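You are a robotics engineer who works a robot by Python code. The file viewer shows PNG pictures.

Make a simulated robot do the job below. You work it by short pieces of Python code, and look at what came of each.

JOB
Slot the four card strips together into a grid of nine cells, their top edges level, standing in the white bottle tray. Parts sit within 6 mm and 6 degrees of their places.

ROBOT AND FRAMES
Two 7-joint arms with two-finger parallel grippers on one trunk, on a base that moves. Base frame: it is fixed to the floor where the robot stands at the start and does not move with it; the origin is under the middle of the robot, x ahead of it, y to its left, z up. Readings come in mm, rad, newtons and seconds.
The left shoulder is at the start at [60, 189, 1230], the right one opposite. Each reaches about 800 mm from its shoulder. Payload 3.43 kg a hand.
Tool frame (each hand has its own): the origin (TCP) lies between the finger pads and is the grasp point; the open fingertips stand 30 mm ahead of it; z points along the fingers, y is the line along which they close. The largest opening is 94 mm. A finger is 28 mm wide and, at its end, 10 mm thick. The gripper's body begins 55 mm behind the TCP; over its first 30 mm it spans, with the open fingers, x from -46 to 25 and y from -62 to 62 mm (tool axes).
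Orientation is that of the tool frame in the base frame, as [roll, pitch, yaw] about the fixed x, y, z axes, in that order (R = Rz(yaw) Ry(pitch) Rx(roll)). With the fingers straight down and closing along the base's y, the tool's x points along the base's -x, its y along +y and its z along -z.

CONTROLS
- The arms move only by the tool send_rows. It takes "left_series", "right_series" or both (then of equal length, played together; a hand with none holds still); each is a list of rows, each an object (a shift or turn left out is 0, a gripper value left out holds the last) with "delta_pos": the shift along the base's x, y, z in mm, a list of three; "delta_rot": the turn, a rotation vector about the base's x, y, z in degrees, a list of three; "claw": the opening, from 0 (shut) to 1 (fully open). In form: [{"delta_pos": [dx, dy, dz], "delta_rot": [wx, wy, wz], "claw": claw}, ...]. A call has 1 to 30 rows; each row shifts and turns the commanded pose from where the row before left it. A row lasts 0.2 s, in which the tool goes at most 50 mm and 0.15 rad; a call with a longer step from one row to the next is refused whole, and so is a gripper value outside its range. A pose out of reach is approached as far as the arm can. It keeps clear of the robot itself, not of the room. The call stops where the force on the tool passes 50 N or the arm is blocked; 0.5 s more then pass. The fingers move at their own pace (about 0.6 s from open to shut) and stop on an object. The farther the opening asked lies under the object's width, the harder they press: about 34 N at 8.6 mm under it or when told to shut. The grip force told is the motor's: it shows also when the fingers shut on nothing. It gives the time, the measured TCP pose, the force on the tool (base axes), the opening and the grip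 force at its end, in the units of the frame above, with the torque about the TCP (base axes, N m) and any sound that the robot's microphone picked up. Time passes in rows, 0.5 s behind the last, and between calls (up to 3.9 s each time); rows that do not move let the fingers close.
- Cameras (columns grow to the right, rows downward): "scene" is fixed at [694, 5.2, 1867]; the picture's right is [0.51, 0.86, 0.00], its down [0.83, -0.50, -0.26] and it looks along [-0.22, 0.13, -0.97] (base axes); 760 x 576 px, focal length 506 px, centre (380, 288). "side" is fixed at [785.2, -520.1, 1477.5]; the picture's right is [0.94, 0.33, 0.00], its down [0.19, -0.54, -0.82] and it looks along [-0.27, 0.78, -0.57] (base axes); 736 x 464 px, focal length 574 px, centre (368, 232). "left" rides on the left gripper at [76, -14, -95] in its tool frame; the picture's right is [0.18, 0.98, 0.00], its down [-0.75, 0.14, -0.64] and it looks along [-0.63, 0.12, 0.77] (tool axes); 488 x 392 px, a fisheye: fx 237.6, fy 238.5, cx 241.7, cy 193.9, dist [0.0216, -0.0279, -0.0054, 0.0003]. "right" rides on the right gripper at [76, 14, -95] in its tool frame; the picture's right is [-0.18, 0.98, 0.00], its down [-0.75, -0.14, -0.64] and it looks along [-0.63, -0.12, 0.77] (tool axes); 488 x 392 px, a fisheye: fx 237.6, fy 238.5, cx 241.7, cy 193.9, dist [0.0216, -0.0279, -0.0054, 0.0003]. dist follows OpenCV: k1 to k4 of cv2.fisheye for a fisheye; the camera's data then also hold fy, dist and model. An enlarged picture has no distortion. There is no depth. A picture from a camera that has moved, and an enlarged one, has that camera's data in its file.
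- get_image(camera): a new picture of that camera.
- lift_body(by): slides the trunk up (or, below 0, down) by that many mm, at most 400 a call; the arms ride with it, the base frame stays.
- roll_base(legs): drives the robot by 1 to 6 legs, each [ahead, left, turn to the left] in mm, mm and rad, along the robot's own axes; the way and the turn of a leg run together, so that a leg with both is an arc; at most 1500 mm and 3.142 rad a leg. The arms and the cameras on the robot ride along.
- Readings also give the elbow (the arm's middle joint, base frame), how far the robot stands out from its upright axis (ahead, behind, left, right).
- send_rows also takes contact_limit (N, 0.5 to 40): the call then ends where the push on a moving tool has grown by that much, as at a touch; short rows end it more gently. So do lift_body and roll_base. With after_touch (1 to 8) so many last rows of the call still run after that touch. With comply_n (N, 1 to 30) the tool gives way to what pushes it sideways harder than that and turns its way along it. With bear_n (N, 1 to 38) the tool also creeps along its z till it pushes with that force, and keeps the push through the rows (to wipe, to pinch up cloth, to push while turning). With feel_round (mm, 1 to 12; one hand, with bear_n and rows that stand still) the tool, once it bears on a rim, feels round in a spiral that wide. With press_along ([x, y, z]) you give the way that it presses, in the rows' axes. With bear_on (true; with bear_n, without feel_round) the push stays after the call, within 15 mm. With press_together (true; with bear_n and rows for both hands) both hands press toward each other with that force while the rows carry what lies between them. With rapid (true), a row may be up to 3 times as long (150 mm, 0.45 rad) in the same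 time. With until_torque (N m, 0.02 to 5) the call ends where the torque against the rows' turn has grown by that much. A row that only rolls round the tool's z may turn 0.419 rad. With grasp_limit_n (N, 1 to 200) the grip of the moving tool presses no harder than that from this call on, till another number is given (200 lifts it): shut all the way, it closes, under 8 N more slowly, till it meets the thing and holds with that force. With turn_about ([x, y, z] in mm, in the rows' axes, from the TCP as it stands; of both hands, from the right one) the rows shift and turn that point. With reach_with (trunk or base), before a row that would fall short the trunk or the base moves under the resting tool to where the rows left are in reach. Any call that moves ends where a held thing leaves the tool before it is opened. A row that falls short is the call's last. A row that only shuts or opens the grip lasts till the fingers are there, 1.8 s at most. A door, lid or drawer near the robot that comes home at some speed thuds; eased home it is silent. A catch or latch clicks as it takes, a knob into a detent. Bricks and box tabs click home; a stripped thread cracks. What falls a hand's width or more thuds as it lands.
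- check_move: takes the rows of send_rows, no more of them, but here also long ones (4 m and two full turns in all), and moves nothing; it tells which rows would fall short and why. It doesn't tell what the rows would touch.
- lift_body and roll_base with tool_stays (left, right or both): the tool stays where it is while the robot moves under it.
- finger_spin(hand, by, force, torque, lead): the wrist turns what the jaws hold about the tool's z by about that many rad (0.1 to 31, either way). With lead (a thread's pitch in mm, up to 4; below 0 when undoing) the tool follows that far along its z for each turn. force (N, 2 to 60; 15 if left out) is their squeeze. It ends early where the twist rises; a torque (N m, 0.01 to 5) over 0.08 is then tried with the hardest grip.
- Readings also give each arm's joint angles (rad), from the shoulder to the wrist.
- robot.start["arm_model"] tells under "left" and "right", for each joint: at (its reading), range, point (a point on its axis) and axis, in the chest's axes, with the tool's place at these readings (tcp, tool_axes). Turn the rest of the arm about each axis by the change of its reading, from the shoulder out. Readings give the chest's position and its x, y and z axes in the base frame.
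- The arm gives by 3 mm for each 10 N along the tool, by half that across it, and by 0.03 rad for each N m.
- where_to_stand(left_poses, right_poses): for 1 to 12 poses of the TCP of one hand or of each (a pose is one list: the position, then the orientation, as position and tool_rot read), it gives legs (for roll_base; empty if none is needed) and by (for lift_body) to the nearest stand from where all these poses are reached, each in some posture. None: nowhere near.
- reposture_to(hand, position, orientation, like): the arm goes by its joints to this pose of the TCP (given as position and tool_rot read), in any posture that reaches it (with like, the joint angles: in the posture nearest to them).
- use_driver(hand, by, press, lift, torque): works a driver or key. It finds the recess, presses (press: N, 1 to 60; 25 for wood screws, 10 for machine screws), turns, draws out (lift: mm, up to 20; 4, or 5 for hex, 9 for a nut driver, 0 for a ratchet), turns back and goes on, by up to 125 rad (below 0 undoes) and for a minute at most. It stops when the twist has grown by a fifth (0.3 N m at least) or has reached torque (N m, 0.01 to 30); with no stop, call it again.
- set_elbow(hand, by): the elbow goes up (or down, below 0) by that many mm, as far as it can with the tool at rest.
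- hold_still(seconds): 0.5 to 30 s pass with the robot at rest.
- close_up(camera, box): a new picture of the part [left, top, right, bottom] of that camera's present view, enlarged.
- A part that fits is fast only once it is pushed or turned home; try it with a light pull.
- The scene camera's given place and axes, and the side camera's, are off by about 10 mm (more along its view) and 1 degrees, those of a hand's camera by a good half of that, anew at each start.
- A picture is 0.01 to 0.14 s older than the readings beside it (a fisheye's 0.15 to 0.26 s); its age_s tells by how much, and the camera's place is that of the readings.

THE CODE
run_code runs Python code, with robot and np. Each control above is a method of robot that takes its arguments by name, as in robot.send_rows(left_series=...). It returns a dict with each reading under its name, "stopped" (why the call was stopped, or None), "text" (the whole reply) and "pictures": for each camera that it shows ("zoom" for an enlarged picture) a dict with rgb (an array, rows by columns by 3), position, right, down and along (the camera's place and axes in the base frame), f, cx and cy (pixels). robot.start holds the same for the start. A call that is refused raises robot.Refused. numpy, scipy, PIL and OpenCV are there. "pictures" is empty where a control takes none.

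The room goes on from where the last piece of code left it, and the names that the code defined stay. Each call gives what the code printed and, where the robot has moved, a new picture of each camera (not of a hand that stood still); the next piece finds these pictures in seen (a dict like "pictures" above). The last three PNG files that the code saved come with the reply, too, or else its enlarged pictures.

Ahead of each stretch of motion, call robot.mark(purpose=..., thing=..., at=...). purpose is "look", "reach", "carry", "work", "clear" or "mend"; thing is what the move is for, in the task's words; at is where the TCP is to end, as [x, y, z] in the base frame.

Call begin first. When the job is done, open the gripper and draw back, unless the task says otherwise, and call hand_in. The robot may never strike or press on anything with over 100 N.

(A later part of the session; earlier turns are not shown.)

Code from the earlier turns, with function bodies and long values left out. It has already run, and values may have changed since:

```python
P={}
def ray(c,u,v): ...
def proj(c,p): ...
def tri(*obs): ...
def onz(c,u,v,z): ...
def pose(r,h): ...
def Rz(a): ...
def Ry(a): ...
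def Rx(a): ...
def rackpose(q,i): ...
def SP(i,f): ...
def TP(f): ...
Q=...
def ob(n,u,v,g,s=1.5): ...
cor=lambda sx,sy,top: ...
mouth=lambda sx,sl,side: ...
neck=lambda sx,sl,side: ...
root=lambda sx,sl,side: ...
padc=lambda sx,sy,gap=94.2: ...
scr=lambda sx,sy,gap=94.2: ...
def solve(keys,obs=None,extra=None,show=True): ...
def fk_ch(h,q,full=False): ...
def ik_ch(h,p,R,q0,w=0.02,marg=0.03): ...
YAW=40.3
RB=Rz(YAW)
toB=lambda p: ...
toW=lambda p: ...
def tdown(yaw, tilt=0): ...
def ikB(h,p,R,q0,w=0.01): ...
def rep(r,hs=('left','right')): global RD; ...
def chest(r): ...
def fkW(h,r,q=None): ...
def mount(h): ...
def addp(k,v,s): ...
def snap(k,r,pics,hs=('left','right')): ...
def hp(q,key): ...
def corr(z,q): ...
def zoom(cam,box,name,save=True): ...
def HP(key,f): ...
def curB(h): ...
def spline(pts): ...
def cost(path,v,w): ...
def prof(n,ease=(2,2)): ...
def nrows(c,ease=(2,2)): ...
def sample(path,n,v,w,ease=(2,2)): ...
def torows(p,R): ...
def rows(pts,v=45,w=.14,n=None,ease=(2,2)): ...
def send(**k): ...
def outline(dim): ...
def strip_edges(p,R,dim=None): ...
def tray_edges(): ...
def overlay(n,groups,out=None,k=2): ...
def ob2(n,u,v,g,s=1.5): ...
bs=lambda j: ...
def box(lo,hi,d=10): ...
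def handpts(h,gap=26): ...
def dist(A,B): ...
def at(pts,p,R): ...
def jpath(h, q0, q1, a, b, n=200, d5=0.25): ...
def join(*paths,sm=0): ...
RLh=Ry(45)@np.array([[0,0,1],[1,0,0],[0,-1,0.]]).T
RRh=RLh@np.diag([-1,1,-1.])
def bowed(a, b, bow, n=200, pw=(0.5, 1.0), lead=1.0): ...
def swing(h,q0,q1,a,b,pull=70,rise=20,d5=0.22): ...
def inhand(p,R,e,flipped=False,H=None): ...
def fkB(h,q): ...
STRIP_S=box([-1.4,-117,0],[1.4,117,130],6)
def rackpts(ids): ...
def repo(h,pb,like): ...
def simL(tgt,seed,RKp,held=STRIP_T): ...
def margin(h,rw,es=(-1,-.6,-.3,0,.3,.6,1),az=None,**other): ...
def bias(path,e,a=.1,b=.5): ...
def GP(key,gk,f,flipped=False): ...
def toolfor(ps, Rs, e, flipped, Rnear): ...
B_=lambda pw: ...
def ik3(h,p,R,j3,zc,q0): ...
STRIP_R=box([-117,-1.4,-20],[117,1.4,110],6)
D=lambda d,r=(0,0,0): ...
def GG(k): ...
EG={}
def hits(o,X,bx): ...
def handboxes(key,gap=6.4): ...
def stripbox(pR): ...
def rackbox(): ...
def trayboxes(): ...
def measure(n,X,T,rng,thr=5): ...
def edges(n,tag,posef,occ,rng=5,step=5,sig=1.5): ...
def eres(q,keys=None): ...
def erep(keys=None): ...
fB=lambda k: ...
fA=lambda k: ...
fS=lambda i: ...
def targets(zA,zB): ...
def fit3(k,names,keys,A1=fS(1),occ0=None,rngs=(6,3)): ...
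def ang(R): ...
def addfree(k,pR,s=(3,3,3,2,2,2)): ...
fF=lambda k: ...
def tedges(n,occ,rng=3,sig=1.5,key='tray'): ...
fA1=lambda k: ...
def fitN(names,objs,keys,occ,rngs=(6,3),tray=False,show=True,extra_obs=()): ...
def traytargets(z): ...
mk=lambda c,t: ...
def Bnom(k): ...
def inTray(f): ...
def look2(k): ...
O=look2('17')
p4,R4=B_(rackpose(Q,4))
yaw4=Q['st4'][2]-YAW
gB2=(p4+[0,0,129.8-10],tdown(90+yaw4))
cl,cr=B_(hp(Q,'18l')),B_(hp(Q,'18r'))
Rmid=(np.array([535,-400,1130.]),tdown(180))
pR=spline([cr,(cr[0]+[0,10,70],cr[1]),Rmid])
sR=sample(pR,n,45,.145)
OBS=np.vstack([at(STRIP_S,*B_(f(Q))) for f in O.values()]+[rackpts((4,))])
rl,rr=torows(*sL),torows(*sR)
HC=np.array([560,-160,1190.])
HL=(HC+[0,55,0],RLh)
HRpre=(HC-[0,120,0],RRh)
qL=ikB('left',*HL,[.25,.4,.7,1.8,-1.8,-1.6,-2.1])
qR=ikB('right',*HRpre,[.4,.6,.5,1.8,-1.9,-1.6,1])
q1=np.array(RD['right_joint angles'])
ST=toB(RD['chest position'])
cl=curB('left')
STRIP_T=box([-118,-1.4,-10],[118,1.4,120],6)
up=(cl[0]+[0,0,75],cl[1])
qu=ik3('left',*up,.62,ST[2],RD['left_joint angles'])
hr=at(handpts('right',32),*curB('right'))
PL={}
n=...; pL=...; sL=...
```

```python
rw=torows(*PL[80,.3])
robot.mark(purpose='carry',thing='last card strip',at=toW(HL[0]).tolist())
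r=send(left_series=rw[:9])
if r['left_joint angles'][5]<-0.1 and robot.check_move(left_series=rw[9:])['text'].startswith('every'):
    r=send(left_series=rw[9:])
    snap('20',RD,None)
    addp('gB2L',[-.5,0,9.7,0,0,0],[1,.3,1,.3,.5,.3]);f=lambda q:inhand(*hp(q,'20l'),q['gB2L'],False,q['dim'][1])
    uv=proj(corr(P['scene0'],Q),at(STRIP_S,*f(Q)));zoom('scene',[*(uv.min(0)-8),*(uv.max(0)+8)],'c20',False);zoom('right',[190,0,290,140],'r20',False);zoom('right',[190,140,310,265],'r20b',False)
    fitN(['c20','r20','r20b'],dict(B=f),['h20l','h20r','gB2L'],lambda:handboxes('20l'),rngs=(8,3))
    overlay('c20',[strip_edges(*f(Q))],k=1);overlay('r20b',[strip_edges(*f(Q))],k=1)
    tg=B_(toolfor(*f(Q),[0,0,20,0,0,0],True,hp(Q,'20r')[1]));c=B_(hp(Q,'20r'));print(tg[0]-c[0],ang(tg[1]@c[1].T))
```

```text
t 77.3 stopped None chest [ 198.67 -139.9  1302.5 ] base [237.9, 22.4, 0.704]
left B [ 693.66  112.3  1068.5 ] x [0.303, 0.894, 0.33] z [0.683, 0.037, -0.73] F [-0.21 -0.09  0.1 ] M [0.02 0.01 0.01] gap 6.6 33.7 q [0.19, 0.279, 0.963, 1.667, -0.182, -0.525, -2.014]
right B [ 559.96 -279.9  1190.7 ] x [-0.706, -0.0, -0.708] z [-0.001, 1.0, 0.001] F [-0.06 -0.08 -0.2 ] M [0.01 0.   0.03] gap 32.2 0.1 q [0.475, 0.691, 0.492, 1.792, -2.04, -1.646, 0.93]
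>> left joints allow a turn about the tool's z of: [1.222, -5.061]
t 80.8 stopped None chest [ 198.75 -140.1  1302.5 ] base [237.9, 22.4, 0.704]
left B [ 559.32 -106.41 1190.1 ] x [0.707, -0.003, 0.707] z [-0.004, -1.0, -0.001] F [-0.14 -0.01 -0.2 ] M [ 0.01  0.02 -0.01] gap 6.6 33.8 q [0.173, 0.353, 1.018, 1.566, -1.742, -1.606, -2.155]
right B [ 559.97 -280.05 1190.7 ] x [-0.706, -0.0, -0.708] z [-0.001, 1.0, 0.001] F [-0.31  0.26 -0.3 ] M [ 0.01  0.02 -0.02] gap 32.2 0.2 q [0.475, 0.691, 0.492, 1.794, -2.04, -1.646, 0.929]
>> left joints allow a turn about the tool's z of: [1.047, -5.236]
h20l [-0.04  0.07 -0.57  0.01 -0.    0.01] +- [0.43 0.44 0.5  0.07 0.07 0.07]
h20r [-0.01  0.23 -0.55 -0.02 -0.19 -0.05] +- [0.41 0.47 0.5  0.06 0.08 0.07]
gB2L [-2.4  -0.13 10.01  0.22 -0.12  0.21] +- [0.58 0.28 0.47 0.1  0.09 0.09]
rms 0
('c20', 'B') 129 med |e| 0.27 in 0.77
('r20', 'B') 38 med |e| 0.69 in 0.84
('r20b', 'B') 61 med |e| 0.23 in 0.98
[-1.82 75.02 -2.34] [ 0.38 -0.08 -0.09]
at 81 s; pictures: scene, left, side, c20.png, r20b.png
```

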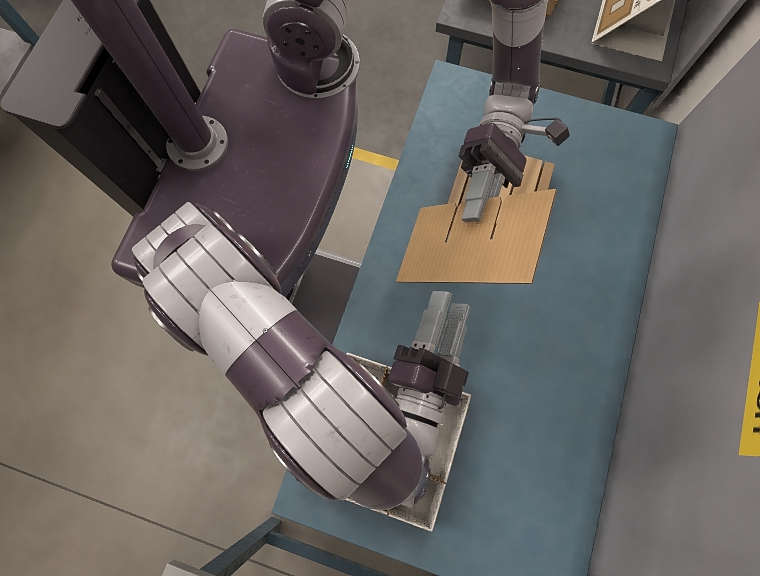

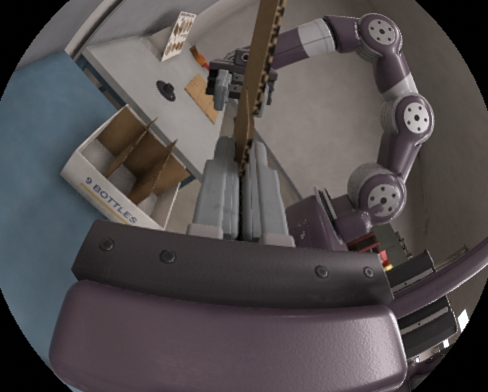

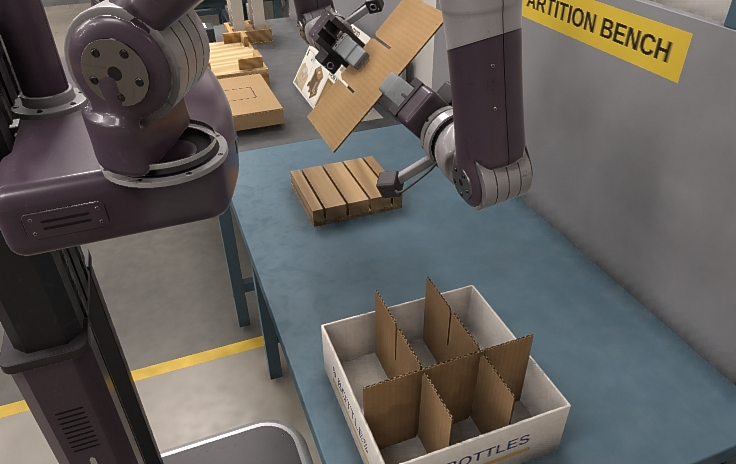

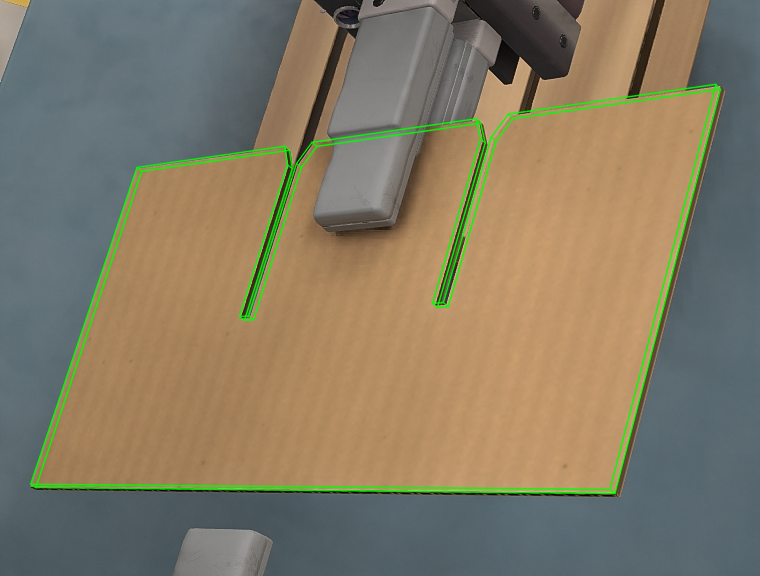

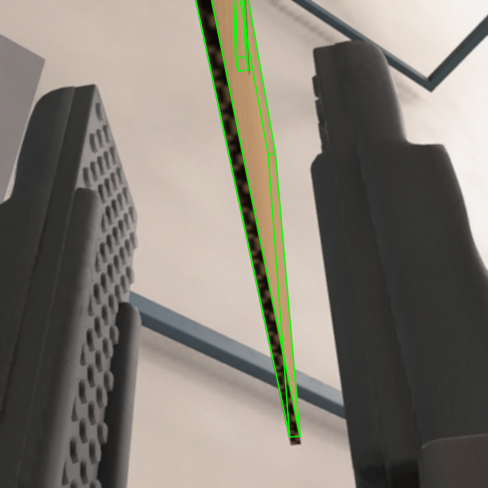

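```python
for k in[e for e in EG if e[0] in('c20','r20','r20b')]:EG.pop(k)
Q['gB2L']=np.array([-.5,0,9.7,.25,0,0]);Q['h20l']=np.zeros(6);Q['h20r']=np.zeros(6)
tg=B_(toolfor(*f(Q),[0,0,20,0,0,0],True,hp(Q,'20r')[1]));c=B_(hp(Q,'20r'));print(tg[0]-c[0],ang(tg[1]@c[1].T))
robot.mark(purpose='reach',thing='last card strip',at=toW(tg[0]).tolist())
r=send(right_series=rows([c,tg],v=30,ease=(1,2))+[dict(),dict(claw=0)])
snap('21',RD,None)
# the standing strips, from the earlier pictures
x,y,yaw=Q['tray'][:3];Rt=Rz(yaw);ct=np.array([x,y,804.3])
addfree('TA1',(ct+Rt@[40.4,0,0],Rt),(3,2,.5,.1,3,2));addfree('TA2',(ct+Rt@[-40.4,0,0],Rt),(3,2,.5,.1,3,2));addfree('TB1',(ct+Rt@[0,-40,129.8],Rt@Rz(90)@Ry(180)),(2,3,.5,3,.1,2))
def FP(k,fn): 
    def g(q):
        p,R=fF(k)(q);return p+R@np.array(fn(*q['dim']))
    return g
o19=[('s19',np.array(a,float),FP(k,cor(0,sy,top)),2) for k,sy,top,a in[('TA2',1,1,(195,48)),('TA2',-1,1,(380,361)),('TA1',1,1,(320,16)),('TA1',-1,1,(529,307)),('TB1',1,0,(164,285)),('TB1',-1,0,(575,156))]]+[('r19',np.array(a,float),FP(k,cor(0,sy,top)),2) for k,sy,top,a in[('TA2',1,1,(446,239)),('TA2',-1,1,(98,308)),('TA1',1,1,(449,365)),('TA1',-1,1,(156,412)),('TB1',1,0,(148,132))]]
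solve(['TA1','TA2','TB1','h19r'],obs=o19,show=False)
OT={k:fF(k) for k in('TA1','TA2','TB1')}
fitN(['s19','r19'],OT,['TA1','TA2','TB1','h19r'],lambda:handboxes('19r',32),rngs=(2,2),tray=True,extra_obs=o19)
for t,ff in OT.items():print(t,inTray(ff).round(1).tolist())
G=[strip_edges(*ff(Q)) for ff in OT.values()]+[tray_edges()];overlay('s19',G);overlay('r19',G)
```

```text
[-0.28 74.8  -0.75] [ 0.18  0.01 -0.04]
t 82.5 stopped None chest [ 198.72 -139.68 1302.5 ] base [237.9, 22.4, 0.704]
left B [ 559.43 -105.2  1189.8 ] x [0.707, -0.002, 0.707] z [-0.001, -1.0, -0.002] F [ 0.55 -0.59 -0.8 ] M [-0.06 -0.    0.  ] gap 6.6 33.7 q [0.171, 0.353, 1.018, 1.564, -1.74, -1.606, -2.154]
right B [ 557.87 -204.44 1189.1 ] x [-0.707, -0.0, -0.707] z [-0.001, 1.0, 0.001] F [-0.49  1.59 -0.2 ] M [ 0.02 -0.02  0.04] gap 6.5 33.6 q [0.262, 0.646, 0.539, 1.874, -1.833, -1.592, 0.862]
>> right joints allow a turn about the tool's z of: [2.094, -4.189]
TA1 [ 0.01  0.56  0.09  0.01 -0.06 -0.22] +- [0.21 0.27 0.34 0.09 0.11 0.08]
TA2 [-0.15 -0.25  0.1   0.01  0.02  0.02] +- [0.16 0.27 0.35 0.09 0.09 0.06]
TB1 [ 0.    0.38 -0.28  0.   -0.02  0.54] +- [0.18 0.21 0.24 0.11 0.08 0.07]
h19r [-0.41  1.07  0.48  0.06  0.03  0.05] +- [0.27 0.32 0.27 0.06 0.06 0.04]
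rms 0.40335758934195054
TA1 [ 0.02  0.52  0.1   0.02 -0.06 -0.21] +- [0.21 0.26 0.34 0.09 0.11 0.08]
TA2 [-0.17 -0.25  0.12  0.01  0.02  0.02] +- [0.16 0.31 0.36 0.09 0.09 0.06]
TB1 [-0.04  0.27 -0.2   0.05 -0.02  0.56] +- [0.18 0.2  0.24 0.11 0.08 0.07]
h19r [-0.47  1.16  0.52  0.05  0.02  0.04] +- [0.27 0.31 0.27 0.06 0.06 0.04]
rms 0.4342711795345205
('s19', 'TA1') 66 med |e| 0.18 in 0.89
('s19', 'TA2') 69 med |e| 0.18 in 0.93
('s19', 'TB1') 85 med |e| 0.14 in 0.87
('s19', 'tray') 89 med |e| 0.22 in 1.00
('r19', 'TA1') 135 med |e| 0.15 in 0.92
('r19', 'TA2') 117 med |e| 0.14 in 0.98
('r19', 'TB1') 84 med |e| 0.21 in 0.83
('r19', 'tray') 110 med |e| 0.05 in 1.00
TA1 [[40.0, -117.3, 804.4], [40.9, 118.4, 804.4], [39.8, -117.4, 934.2], [40.7, 118.4, 934.2]]
TA2 [[-40.5, -118.1, 804.4], [-40.6, 117.6, 804.4], [-40.5, -118.1, 934.2], [-40.5, 117.6, 934.2]]
TB1 [[117.8, -38.6, 933.9], [-117.9, -40.9, 933.8], [117.9, -38.5, 804.1], [-117.9, -40.8, 804.0]]
at 83 s; pictures: scene, right, side, s19.png, r19.png
```

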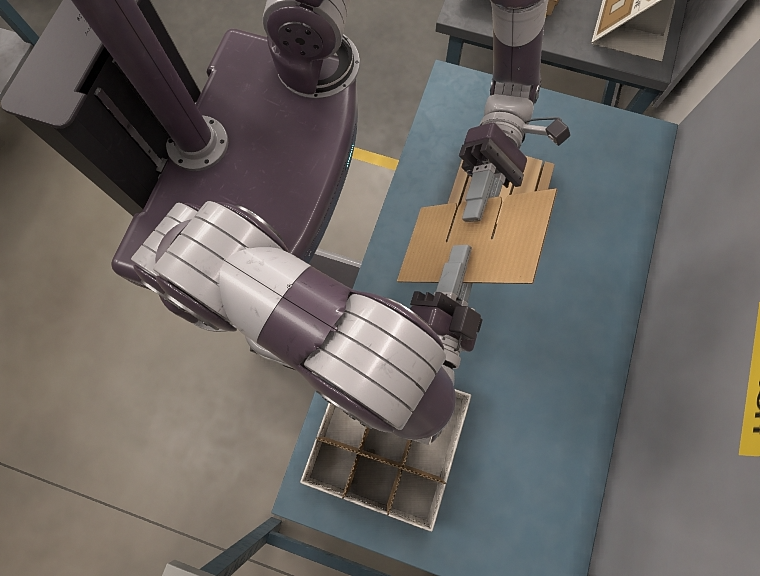

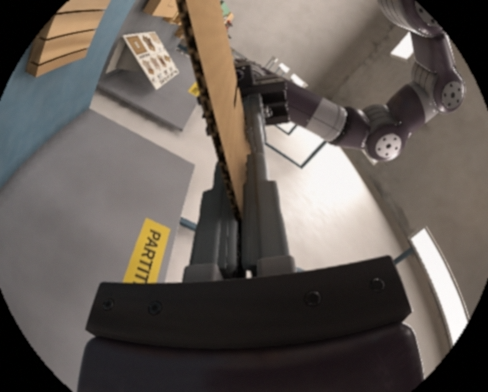

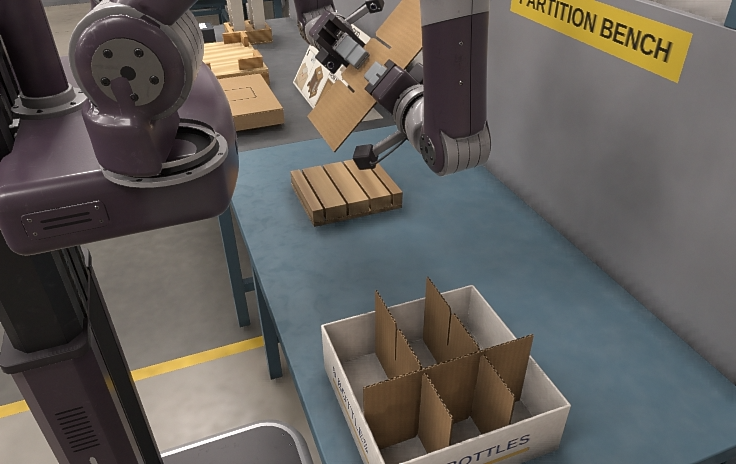

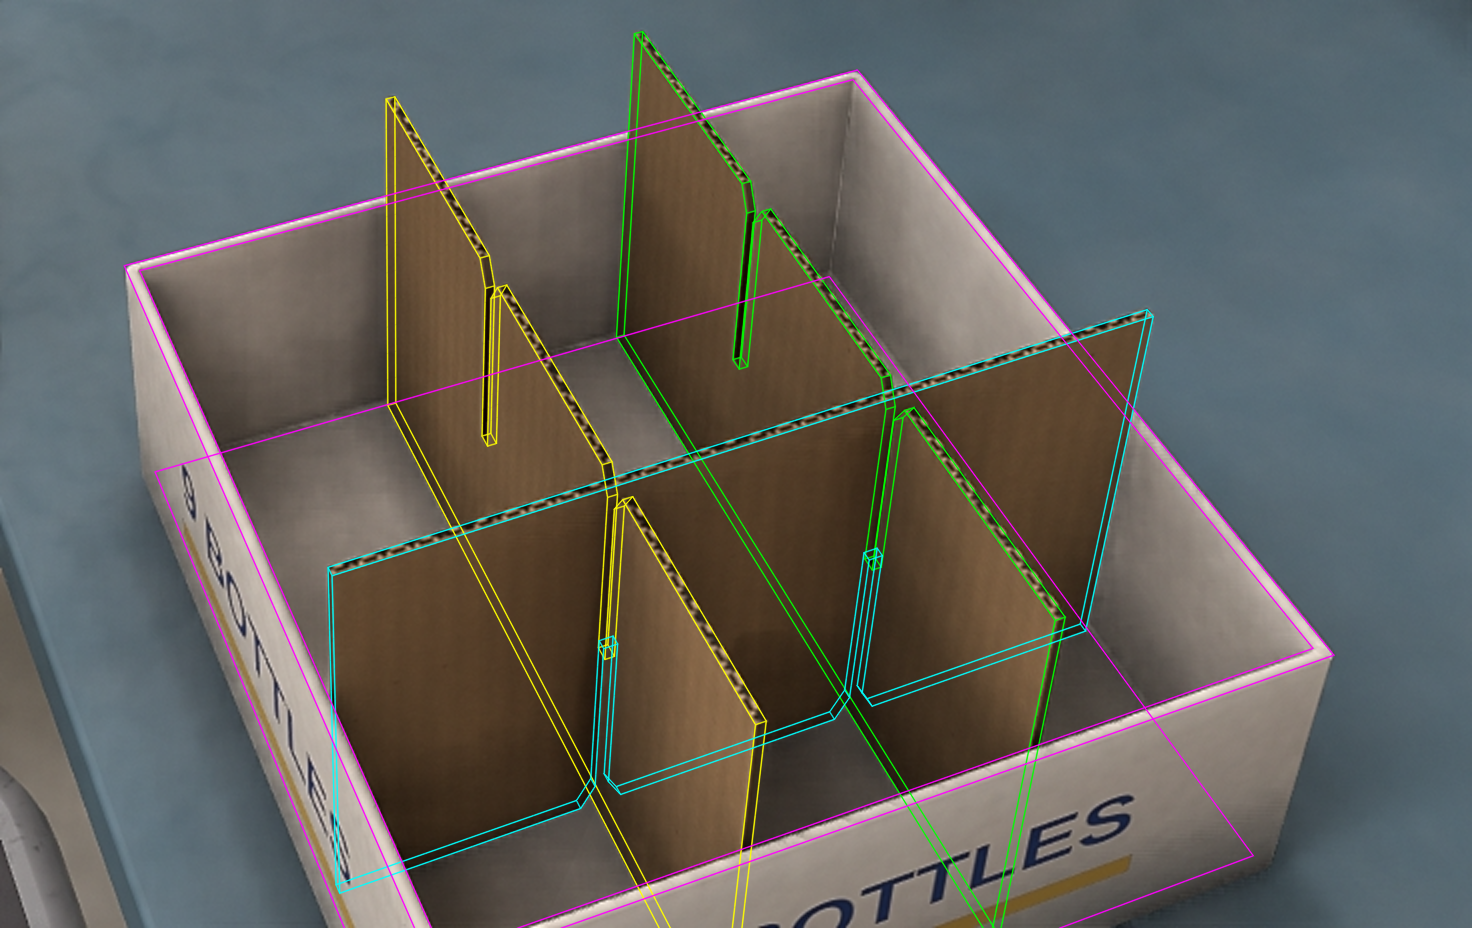

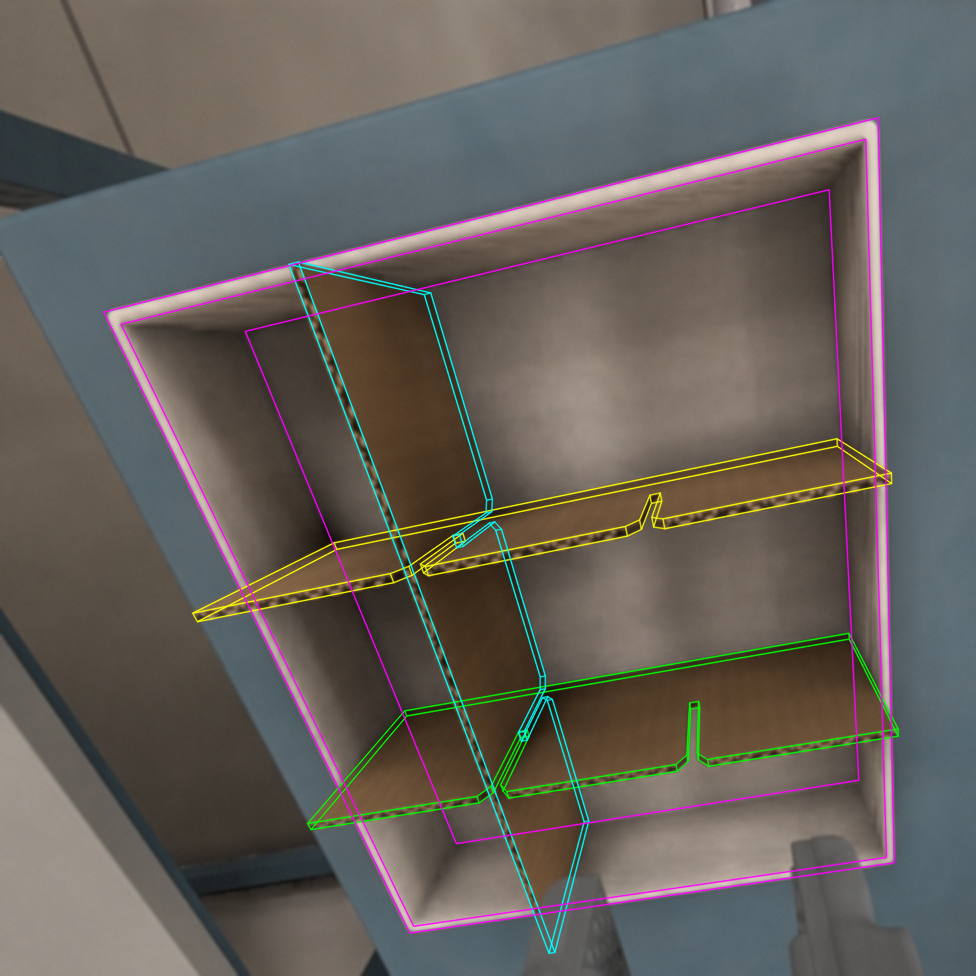

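```python
ST=toB(RD['chest position'])
addp('gB2',[0,0,20,0,0,0],[1,.3,1,.3,1,.3]);fB2=lambda k:(lambda q:inhand(*hp(q,k),q['gB2'],True,q['dim'][1]))
def b2target(zbot):
    x,y,yaw=Q['tray'][:3];Rt=Rz(yaw);s=Q['dim'][3];H=Q['dim'][1]
    a,b=[Rt.T@(fF(k)(Q)[0]+fF(k)(Q)[1]@[0,s,90]-[x,y,0]) for k in('TA2','TA1')]
    m=(a+b)/2;dy=np.degrees(np.arctan2(b[1]-a[1],b[0]-a[0]))
    return B_(toolfor(np.array([x,y,0])+Rt@[m[0]/2,m[1],zbot+H],Rt@Rz(90+dy*.7)@Ry(180),Q['gB2'],True,RB@tdown(180)))
top=b2target(934.2+16+90);print(top[0])
qRd=ik3('right',*top,.45,ST[2],[.3,.1,.45,2,0,.5,-.3]);print(qRd)
c=curB('left');back=(c[0]-c[1][:,2]*90,c[1]);hl=at(handpts('left',40),*back)
OBS=np.vstack([at(STRIP_S,*B_(ff(Q))) for ff in OT.values()])
pR=swing('right',RD['right_joint angles'],qRd,curB('right'),top,40,10,.25)
n=nrows(cost(pR,45,.145)[-1]);sR=sample(pR,n,45,.145);rr=torows(*sR)
S_=[at(STRIP_R,sR[0][i],sR[1][i].as_matrix()) for i in range(n+1)]
cl_=[min(dist(s_,OBS) for s_ in S_),min(dist(s_,hl) for s_ in S_),966-max(s_[:,0].max() for s_ in S_)];mg=margin('right',rr);print(n,cl_,mg)
if min(cl_)>20 and mg[2:5]==['ok']*3:
    robot.mark(purpose='clear',thing='last card strip',at=toW(back[0]).tolist())
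    r=send(left_series=[dict(claw=40/94)]+rows([c,back],v=40,ease=(1,1)))
    robot.mark(purpose='carry',thing='last card strip',at=toW(top[0]-[0,0,90]).tolist())
    r=send(right_series=rr)
```

```text
[ 533.98 -412.22 1150.  ]
[ 0.29  0.11  0.45  2.09 -0.    0.49 -0.28]
21 [np.float64(52.238990236882486), np.float64(49.98414897396644), np.float64(125.71727004161937)] ['ok', 'ok', 'ok', 'ok', 'ok', 'ok', '18, 20']
t 84.2 stopped None chest [ 197.81 -140.75 1301.6 ] base [237.9, 22.4, 0.704]
left B [ 561.23  -14.95 1191.2 ] x [0.708, -0.0, 0.706] z [0.0, -1.0, -0.001] F [ 0.03 -0.42  0.  ] M [0.01 0.   0.01] gap 40.5 0.1 q [0.44, 0.414, 0.972, 1.477, -1.995, -1.688, -2.103]
right B [ 558.15 -204.42 1189.2 ] x [-0.707, -0.0, -0.707] z [0.001, 1.0, -0.001] F [ 0.03 -0.42 -0.5 ] M [ 0.01 -0.01  0.02] gap 6.5 34.0 q [0.262, 0.646, 0.539, 1.876, -1.833, -1.592, 0.862]
>> left joints allow a turn about the tool's z of: [1.047, -5.236]
t 88.7 stopped None chest [ 196.89 -140.75 1304.2 ] base [237.9, 22.4, 0.704]
left B [ 561.48  -15.42 1191.3 ] x [0.708, -0.002, 0.706] z [-0.001, -1.0, -0.002] F [ 0.11 -0.49  0.2 ] M [0. 0. 0.] gap 40.5 0.1 q [0.438, 0.429, 0.96, 1.48, -1.995, -1.684, -2.11]
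right B [ 536.3  -412.47 1149.1 ] x [-1.0, 0.005, -0.002] z [0.002, -0.001, -1.0] F [-0.4  -0.32 -0.1 ] M [-0.03 -0.    0.  ] gap 6.5 34.0 q [0.288, 0.148, 0.389, 2.124, -0.002, 0.475, -0.281]
>> right joints allow a turn about the tool's z of: [3.142, -2.618]
at 89 s; pictures: scene, right, left, side
```

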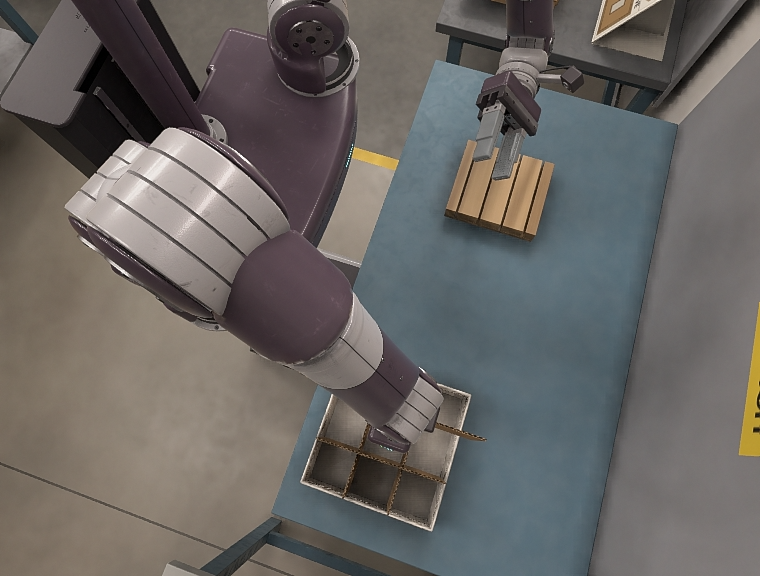

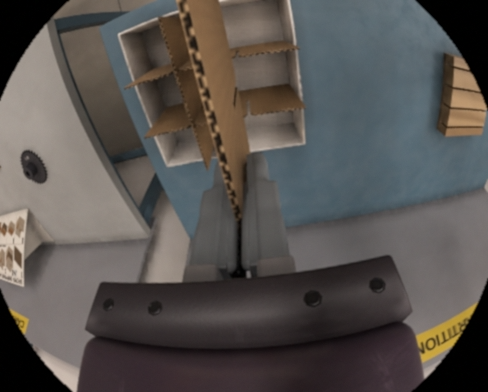

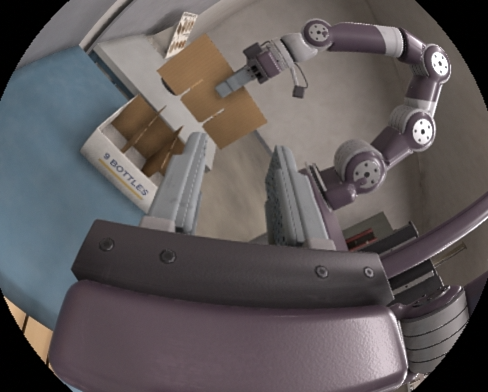

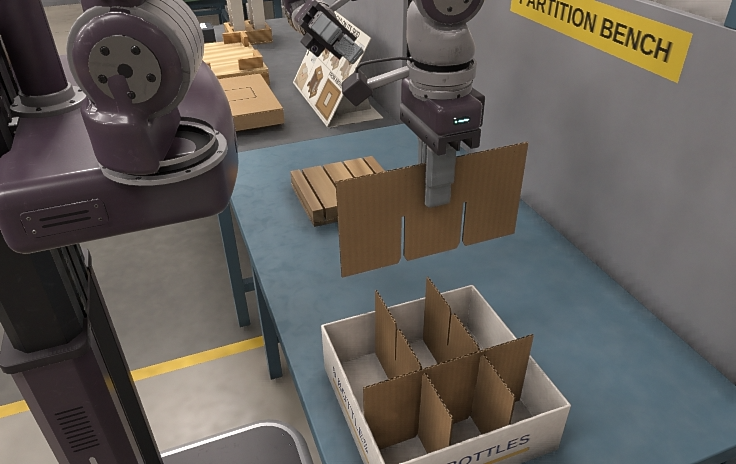

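```python
rep(robot.lift_body(by=-88))
def look3(k,keys,rngs=(6,3),show=True):
    snap(k,RD,None)
    OO=dict(OT,B2=fB2(k+'r'));pts=np.vstack([at(STRIP_S,*ff(Q)) for ff in OO.values()])
    uv=proj(corr(P['side0'],Q),pts);zoom('side',[315,max(0,uv[:,1].min()-8),580,462],'s'+k,False)
    zoom('scene',[295,350,490,535],'c'+k,False);zoom('right',[95,15,345,215],'r'+k,False)
    z=dict(robot.get_image(camera='left')['pictures']['left'],cam='left',key=k+'l');uv=proj(corr(z,Q),pts);zoom('left',[*(uv.min(0)-8),*(uv.max(0)+8)],'l'+k,False)
    fitN([a+k for a in 'scrl'],OO,['h'+k+'l','h'+k+'r']+keys,lambda:handboxes(k+'l',40)+handboxes(k+'r'),tray=True,rngs=rngs,show=show)
    for t,ff in OO.items():print(t,inTray(ff).round(1).tolist())
    G=[strip_edges(*ff(Q)) for ff in OO.values()]
    return G
G=look3('22',['gB2'],rngs=(4,3))
overlay('s22',G);overlay('l22',G);overlay('c22',G)
tg=b2target(934.2);c=B_(hp(Q,'22r'));print(tg[0]-c[0],ang(tg[1]@c[1].T))
```

```text
t 90.6 stopped None chest [ 196.28 -140.23 1213.5 ] base [237.9, 22.4, 0.704]
left B [ 560.02  -14.83 1103.4 ] x [0.708, -0.002, 0.706] z [-0.002, -1.0, -0.001] F [ 0.28  0.02 -1.  ] M [-0.01 -0.09  0.  ] gap 40.5 0.1 q [0.438, 0.426, 0.956, 1.485, -1.997, -1.686, -2.108]
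right B [ 535.9  -412.78 1063.4 ] x [-1.0, 0.005, -0.002] z [0.002, -0.003, -1.0] F [ 0.08 -0.99 -0.9 ] M [ 0.01  0.02 -0.01] gap 6.5 34.4 q [0.29, 0.141, 0.391, 2.122, -0.003, 0.483, -0.283]
h22l [-0.03 -0.18  0.23  0.01  0.02 -0.02] +- [0.37 0.39 0.38 0.05 0.05 0.05]
h22r [ 0.14  0.24 -0.37  0.02 -0.04 -0.04] +- [0.16 0.16 0.2  0.05 0.05 0.03]
gB2 [-0.27  0.04 21.62 -0.05 -0.19 -0.08] +- [0.24 0.1  0.26 0.06 0.1  0.05]
rms 0
('s22', 'TA1') 66 med |e| 0.54 in 0.59
('s22', 'TA2') 56 med |e| 0.37 in 0.64
('s22', 'TB1') 93 med |e| 0.28 in 0.84
('s22', 'B2') 153 med |e| 0.27 in 0.92
('s22', 'tray') 59 med |e| 0.06 in 1.00
('c22', 'TA1') 47 med |e| 0.18 in 0.94
('c22', 'TA2') 53 med |e| 0.52 in 0.83
('c22', 'TB1') 99 med |e| 0.46 in 0.91
('c22', 'B2') 64 med |e| 0.14 in 0.98
('c22', 'tray') 106 med |e| 0.28 in 0.98
('r22', 'TA1') 97 med |e| 0.22 in 0.91
('r22', 'TA2') 106 med |e| 0.06 in 0.84
('r22', 'TB1') 60 med |e| 0.26 in 0.70
('r22', 'B2') 50 med |e| 0.25 in 0.84
('r22', 'tray') 113 med |e| 0.20 in 1.00
('l22', 'TA1') 32 med |e| 0.79 in 0.84
('l22', 'TA2') 5 med |e| 0.26 in 0.60
('l22', 'TB1') 49 med |e| 0.46 in 1.00
('l22', 'B2') 138 med |e| 0.22 in 0.99
('l22', 'tray') 48 med |e| 0.40 in 0.92
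TA1 [[40.0, -117.3, 804.4], [40.9, 118.4, 804.4], [39.8, -117.4, 934.2], [40.7, 118.4, 934.2]]
TA2 [[-40.5, -118.1, 804.4], [-40.6, 117.6, 804.4], [-40.5, -118.1, 934.2], [-40.5, 117.6, 934.2]]
TB1 [[117.8, -38.6, 933.9], [-117.9, -40.9, 933.8], [117.9, -38.5, 804.1], [-117.9, -40.8, 804.0]]
B2 [[119.9, 40.5, 1085.0], [-115.8, 38.7, 1083.8], [120.6, 40.3, 955.2], [-115.2, 38.5, 954.0]]
[ -2.17   0.54 -20.4 ] [ 0.09  0.29 -0.07]
at 91 s; pictures: scene, right, left, side, s22.png, l22.png, c22.png
```

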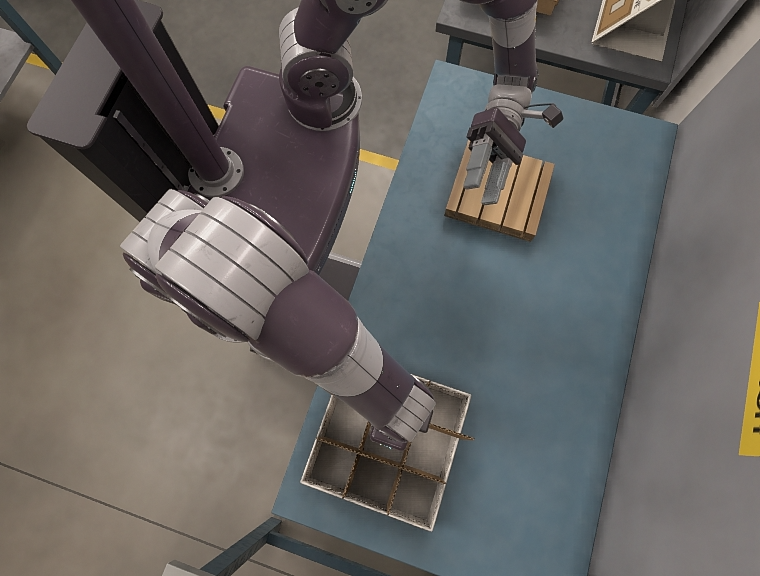

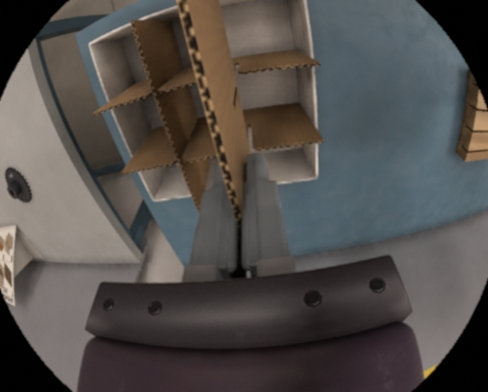

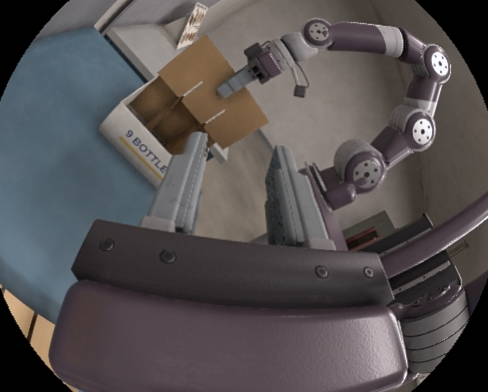

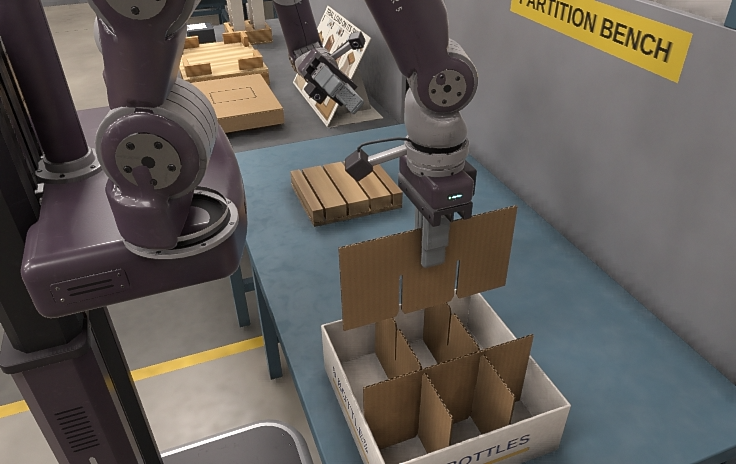

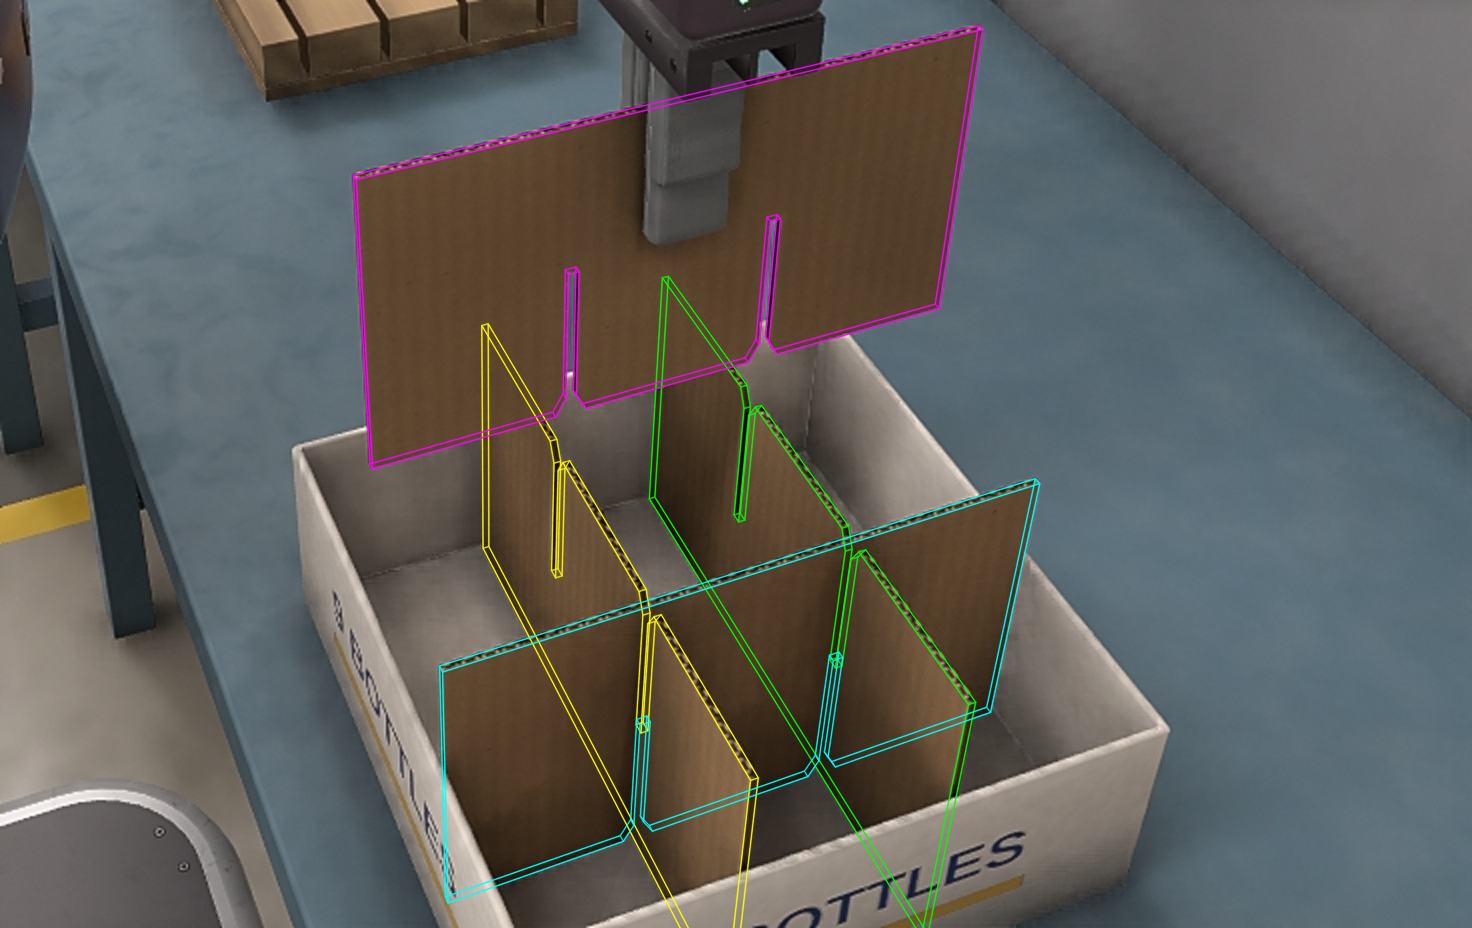

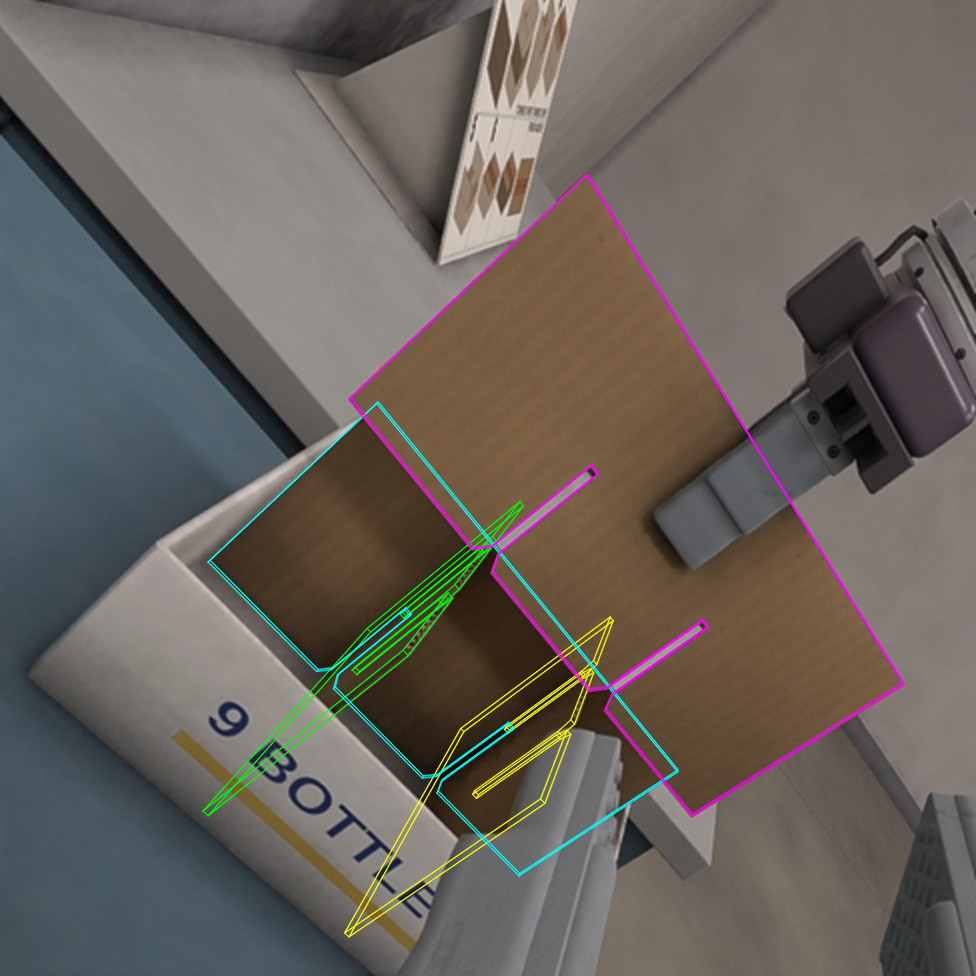

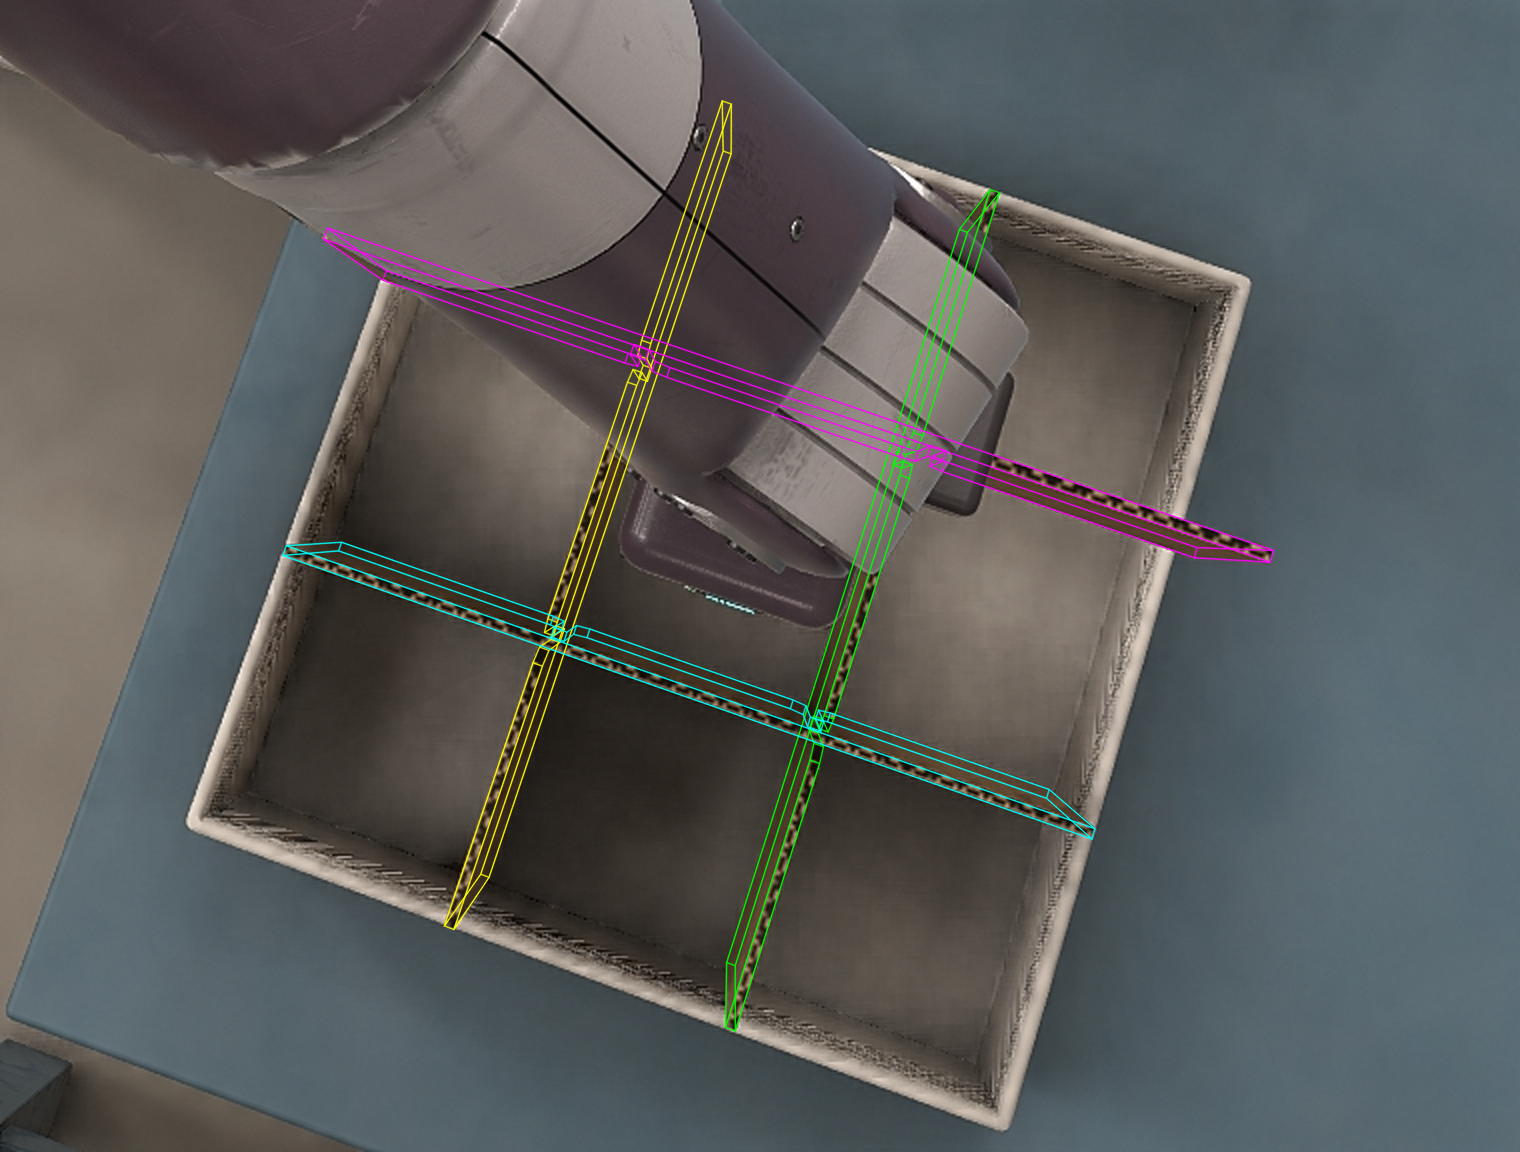

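```python
robot.mark(purpose='work',thing='last card strip',at=toW(tg[0]-[0,0,130]).tolist())
rr=[D([-2.1,.5,-10],[.07,.2,-.05]),D([0,0,-12]),D([0,0,-18]),D([0,0,-17])]
print(robot.check_move(right_series=rr+[D([0,0,-94])])['text'])
r=send(right_series=rr,contact_limit=3)
G=look3('23',[],rngs=(4,3),show=False)
overlay('s23',G,k=1)
tg=b2target(804.3);c=B_(hp(Q,'23r'));print(Q['h23r'],tg[0]-c[0],ang(tg[1]@c[1].T))
```

```text
every row is in reach
t 93.3 stopped None chest [ 198.05 -140.16 1215.7 ] base [237.9, 22.4, 0.704]
left B [ 559.65  -15.57 1103.7 ] x [0.708, -0.002, 0.706] z [-0.001, -1.0, -0.002] F [-0.5   0.95  0.4 ] M [-0.01 -0.01 -0.01] gap 40.5 0.0 q [0.438, 0.426, 0.958, 1.485, -1.997, -1.684, -2.108]
right B [ 533.66 -409.7  1004.2 ] x [-1.0, 0.005, 0.003] z [-0.003, 0.005, -1.0] F [0.39 0.46 0.1 ] M [-0.    0.03  0.  ] gap 6.5 34.7 q [0.29, 0.269, 0.492, 2.086, 0.017, 0.297, -0.3]
>> right joints allow a turn about the tool's z of: [3.316, -2.618]
TA1 [[40.0, -117.3, 804.4], [40.9, 118.4, 804.4], [39.8, -117.4, 934.2], [40.7, 118.4, 934.2]]
TA2 [[-40.5, -118.1, 804.4], [-40.6, 117.6, 804.4], [-40.5, -118.1, 934.2], [-40.5, 117.6, 934.2]]
TB1 [[117.8, -38.6, 933.9], [-117.9, -40.9, 933.8], [117.9, -38.5, 804.1], [-117.9, -40.8, 804.0]]
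B2 [[117.6, 41.9, 1028.3], [-118.2, 40.2, 1028.4], [117.5, 42.6, 898.5], [-118.2, 40.9, 898.6]]
[-0.03 -0.57  3.34 -0.01 -0.02 -0.03] [  0.29  -1.06 -94.21] [-0.32 -0.02 -0.04]
at 93 s; pictures: scene, right, side, s23.png
```

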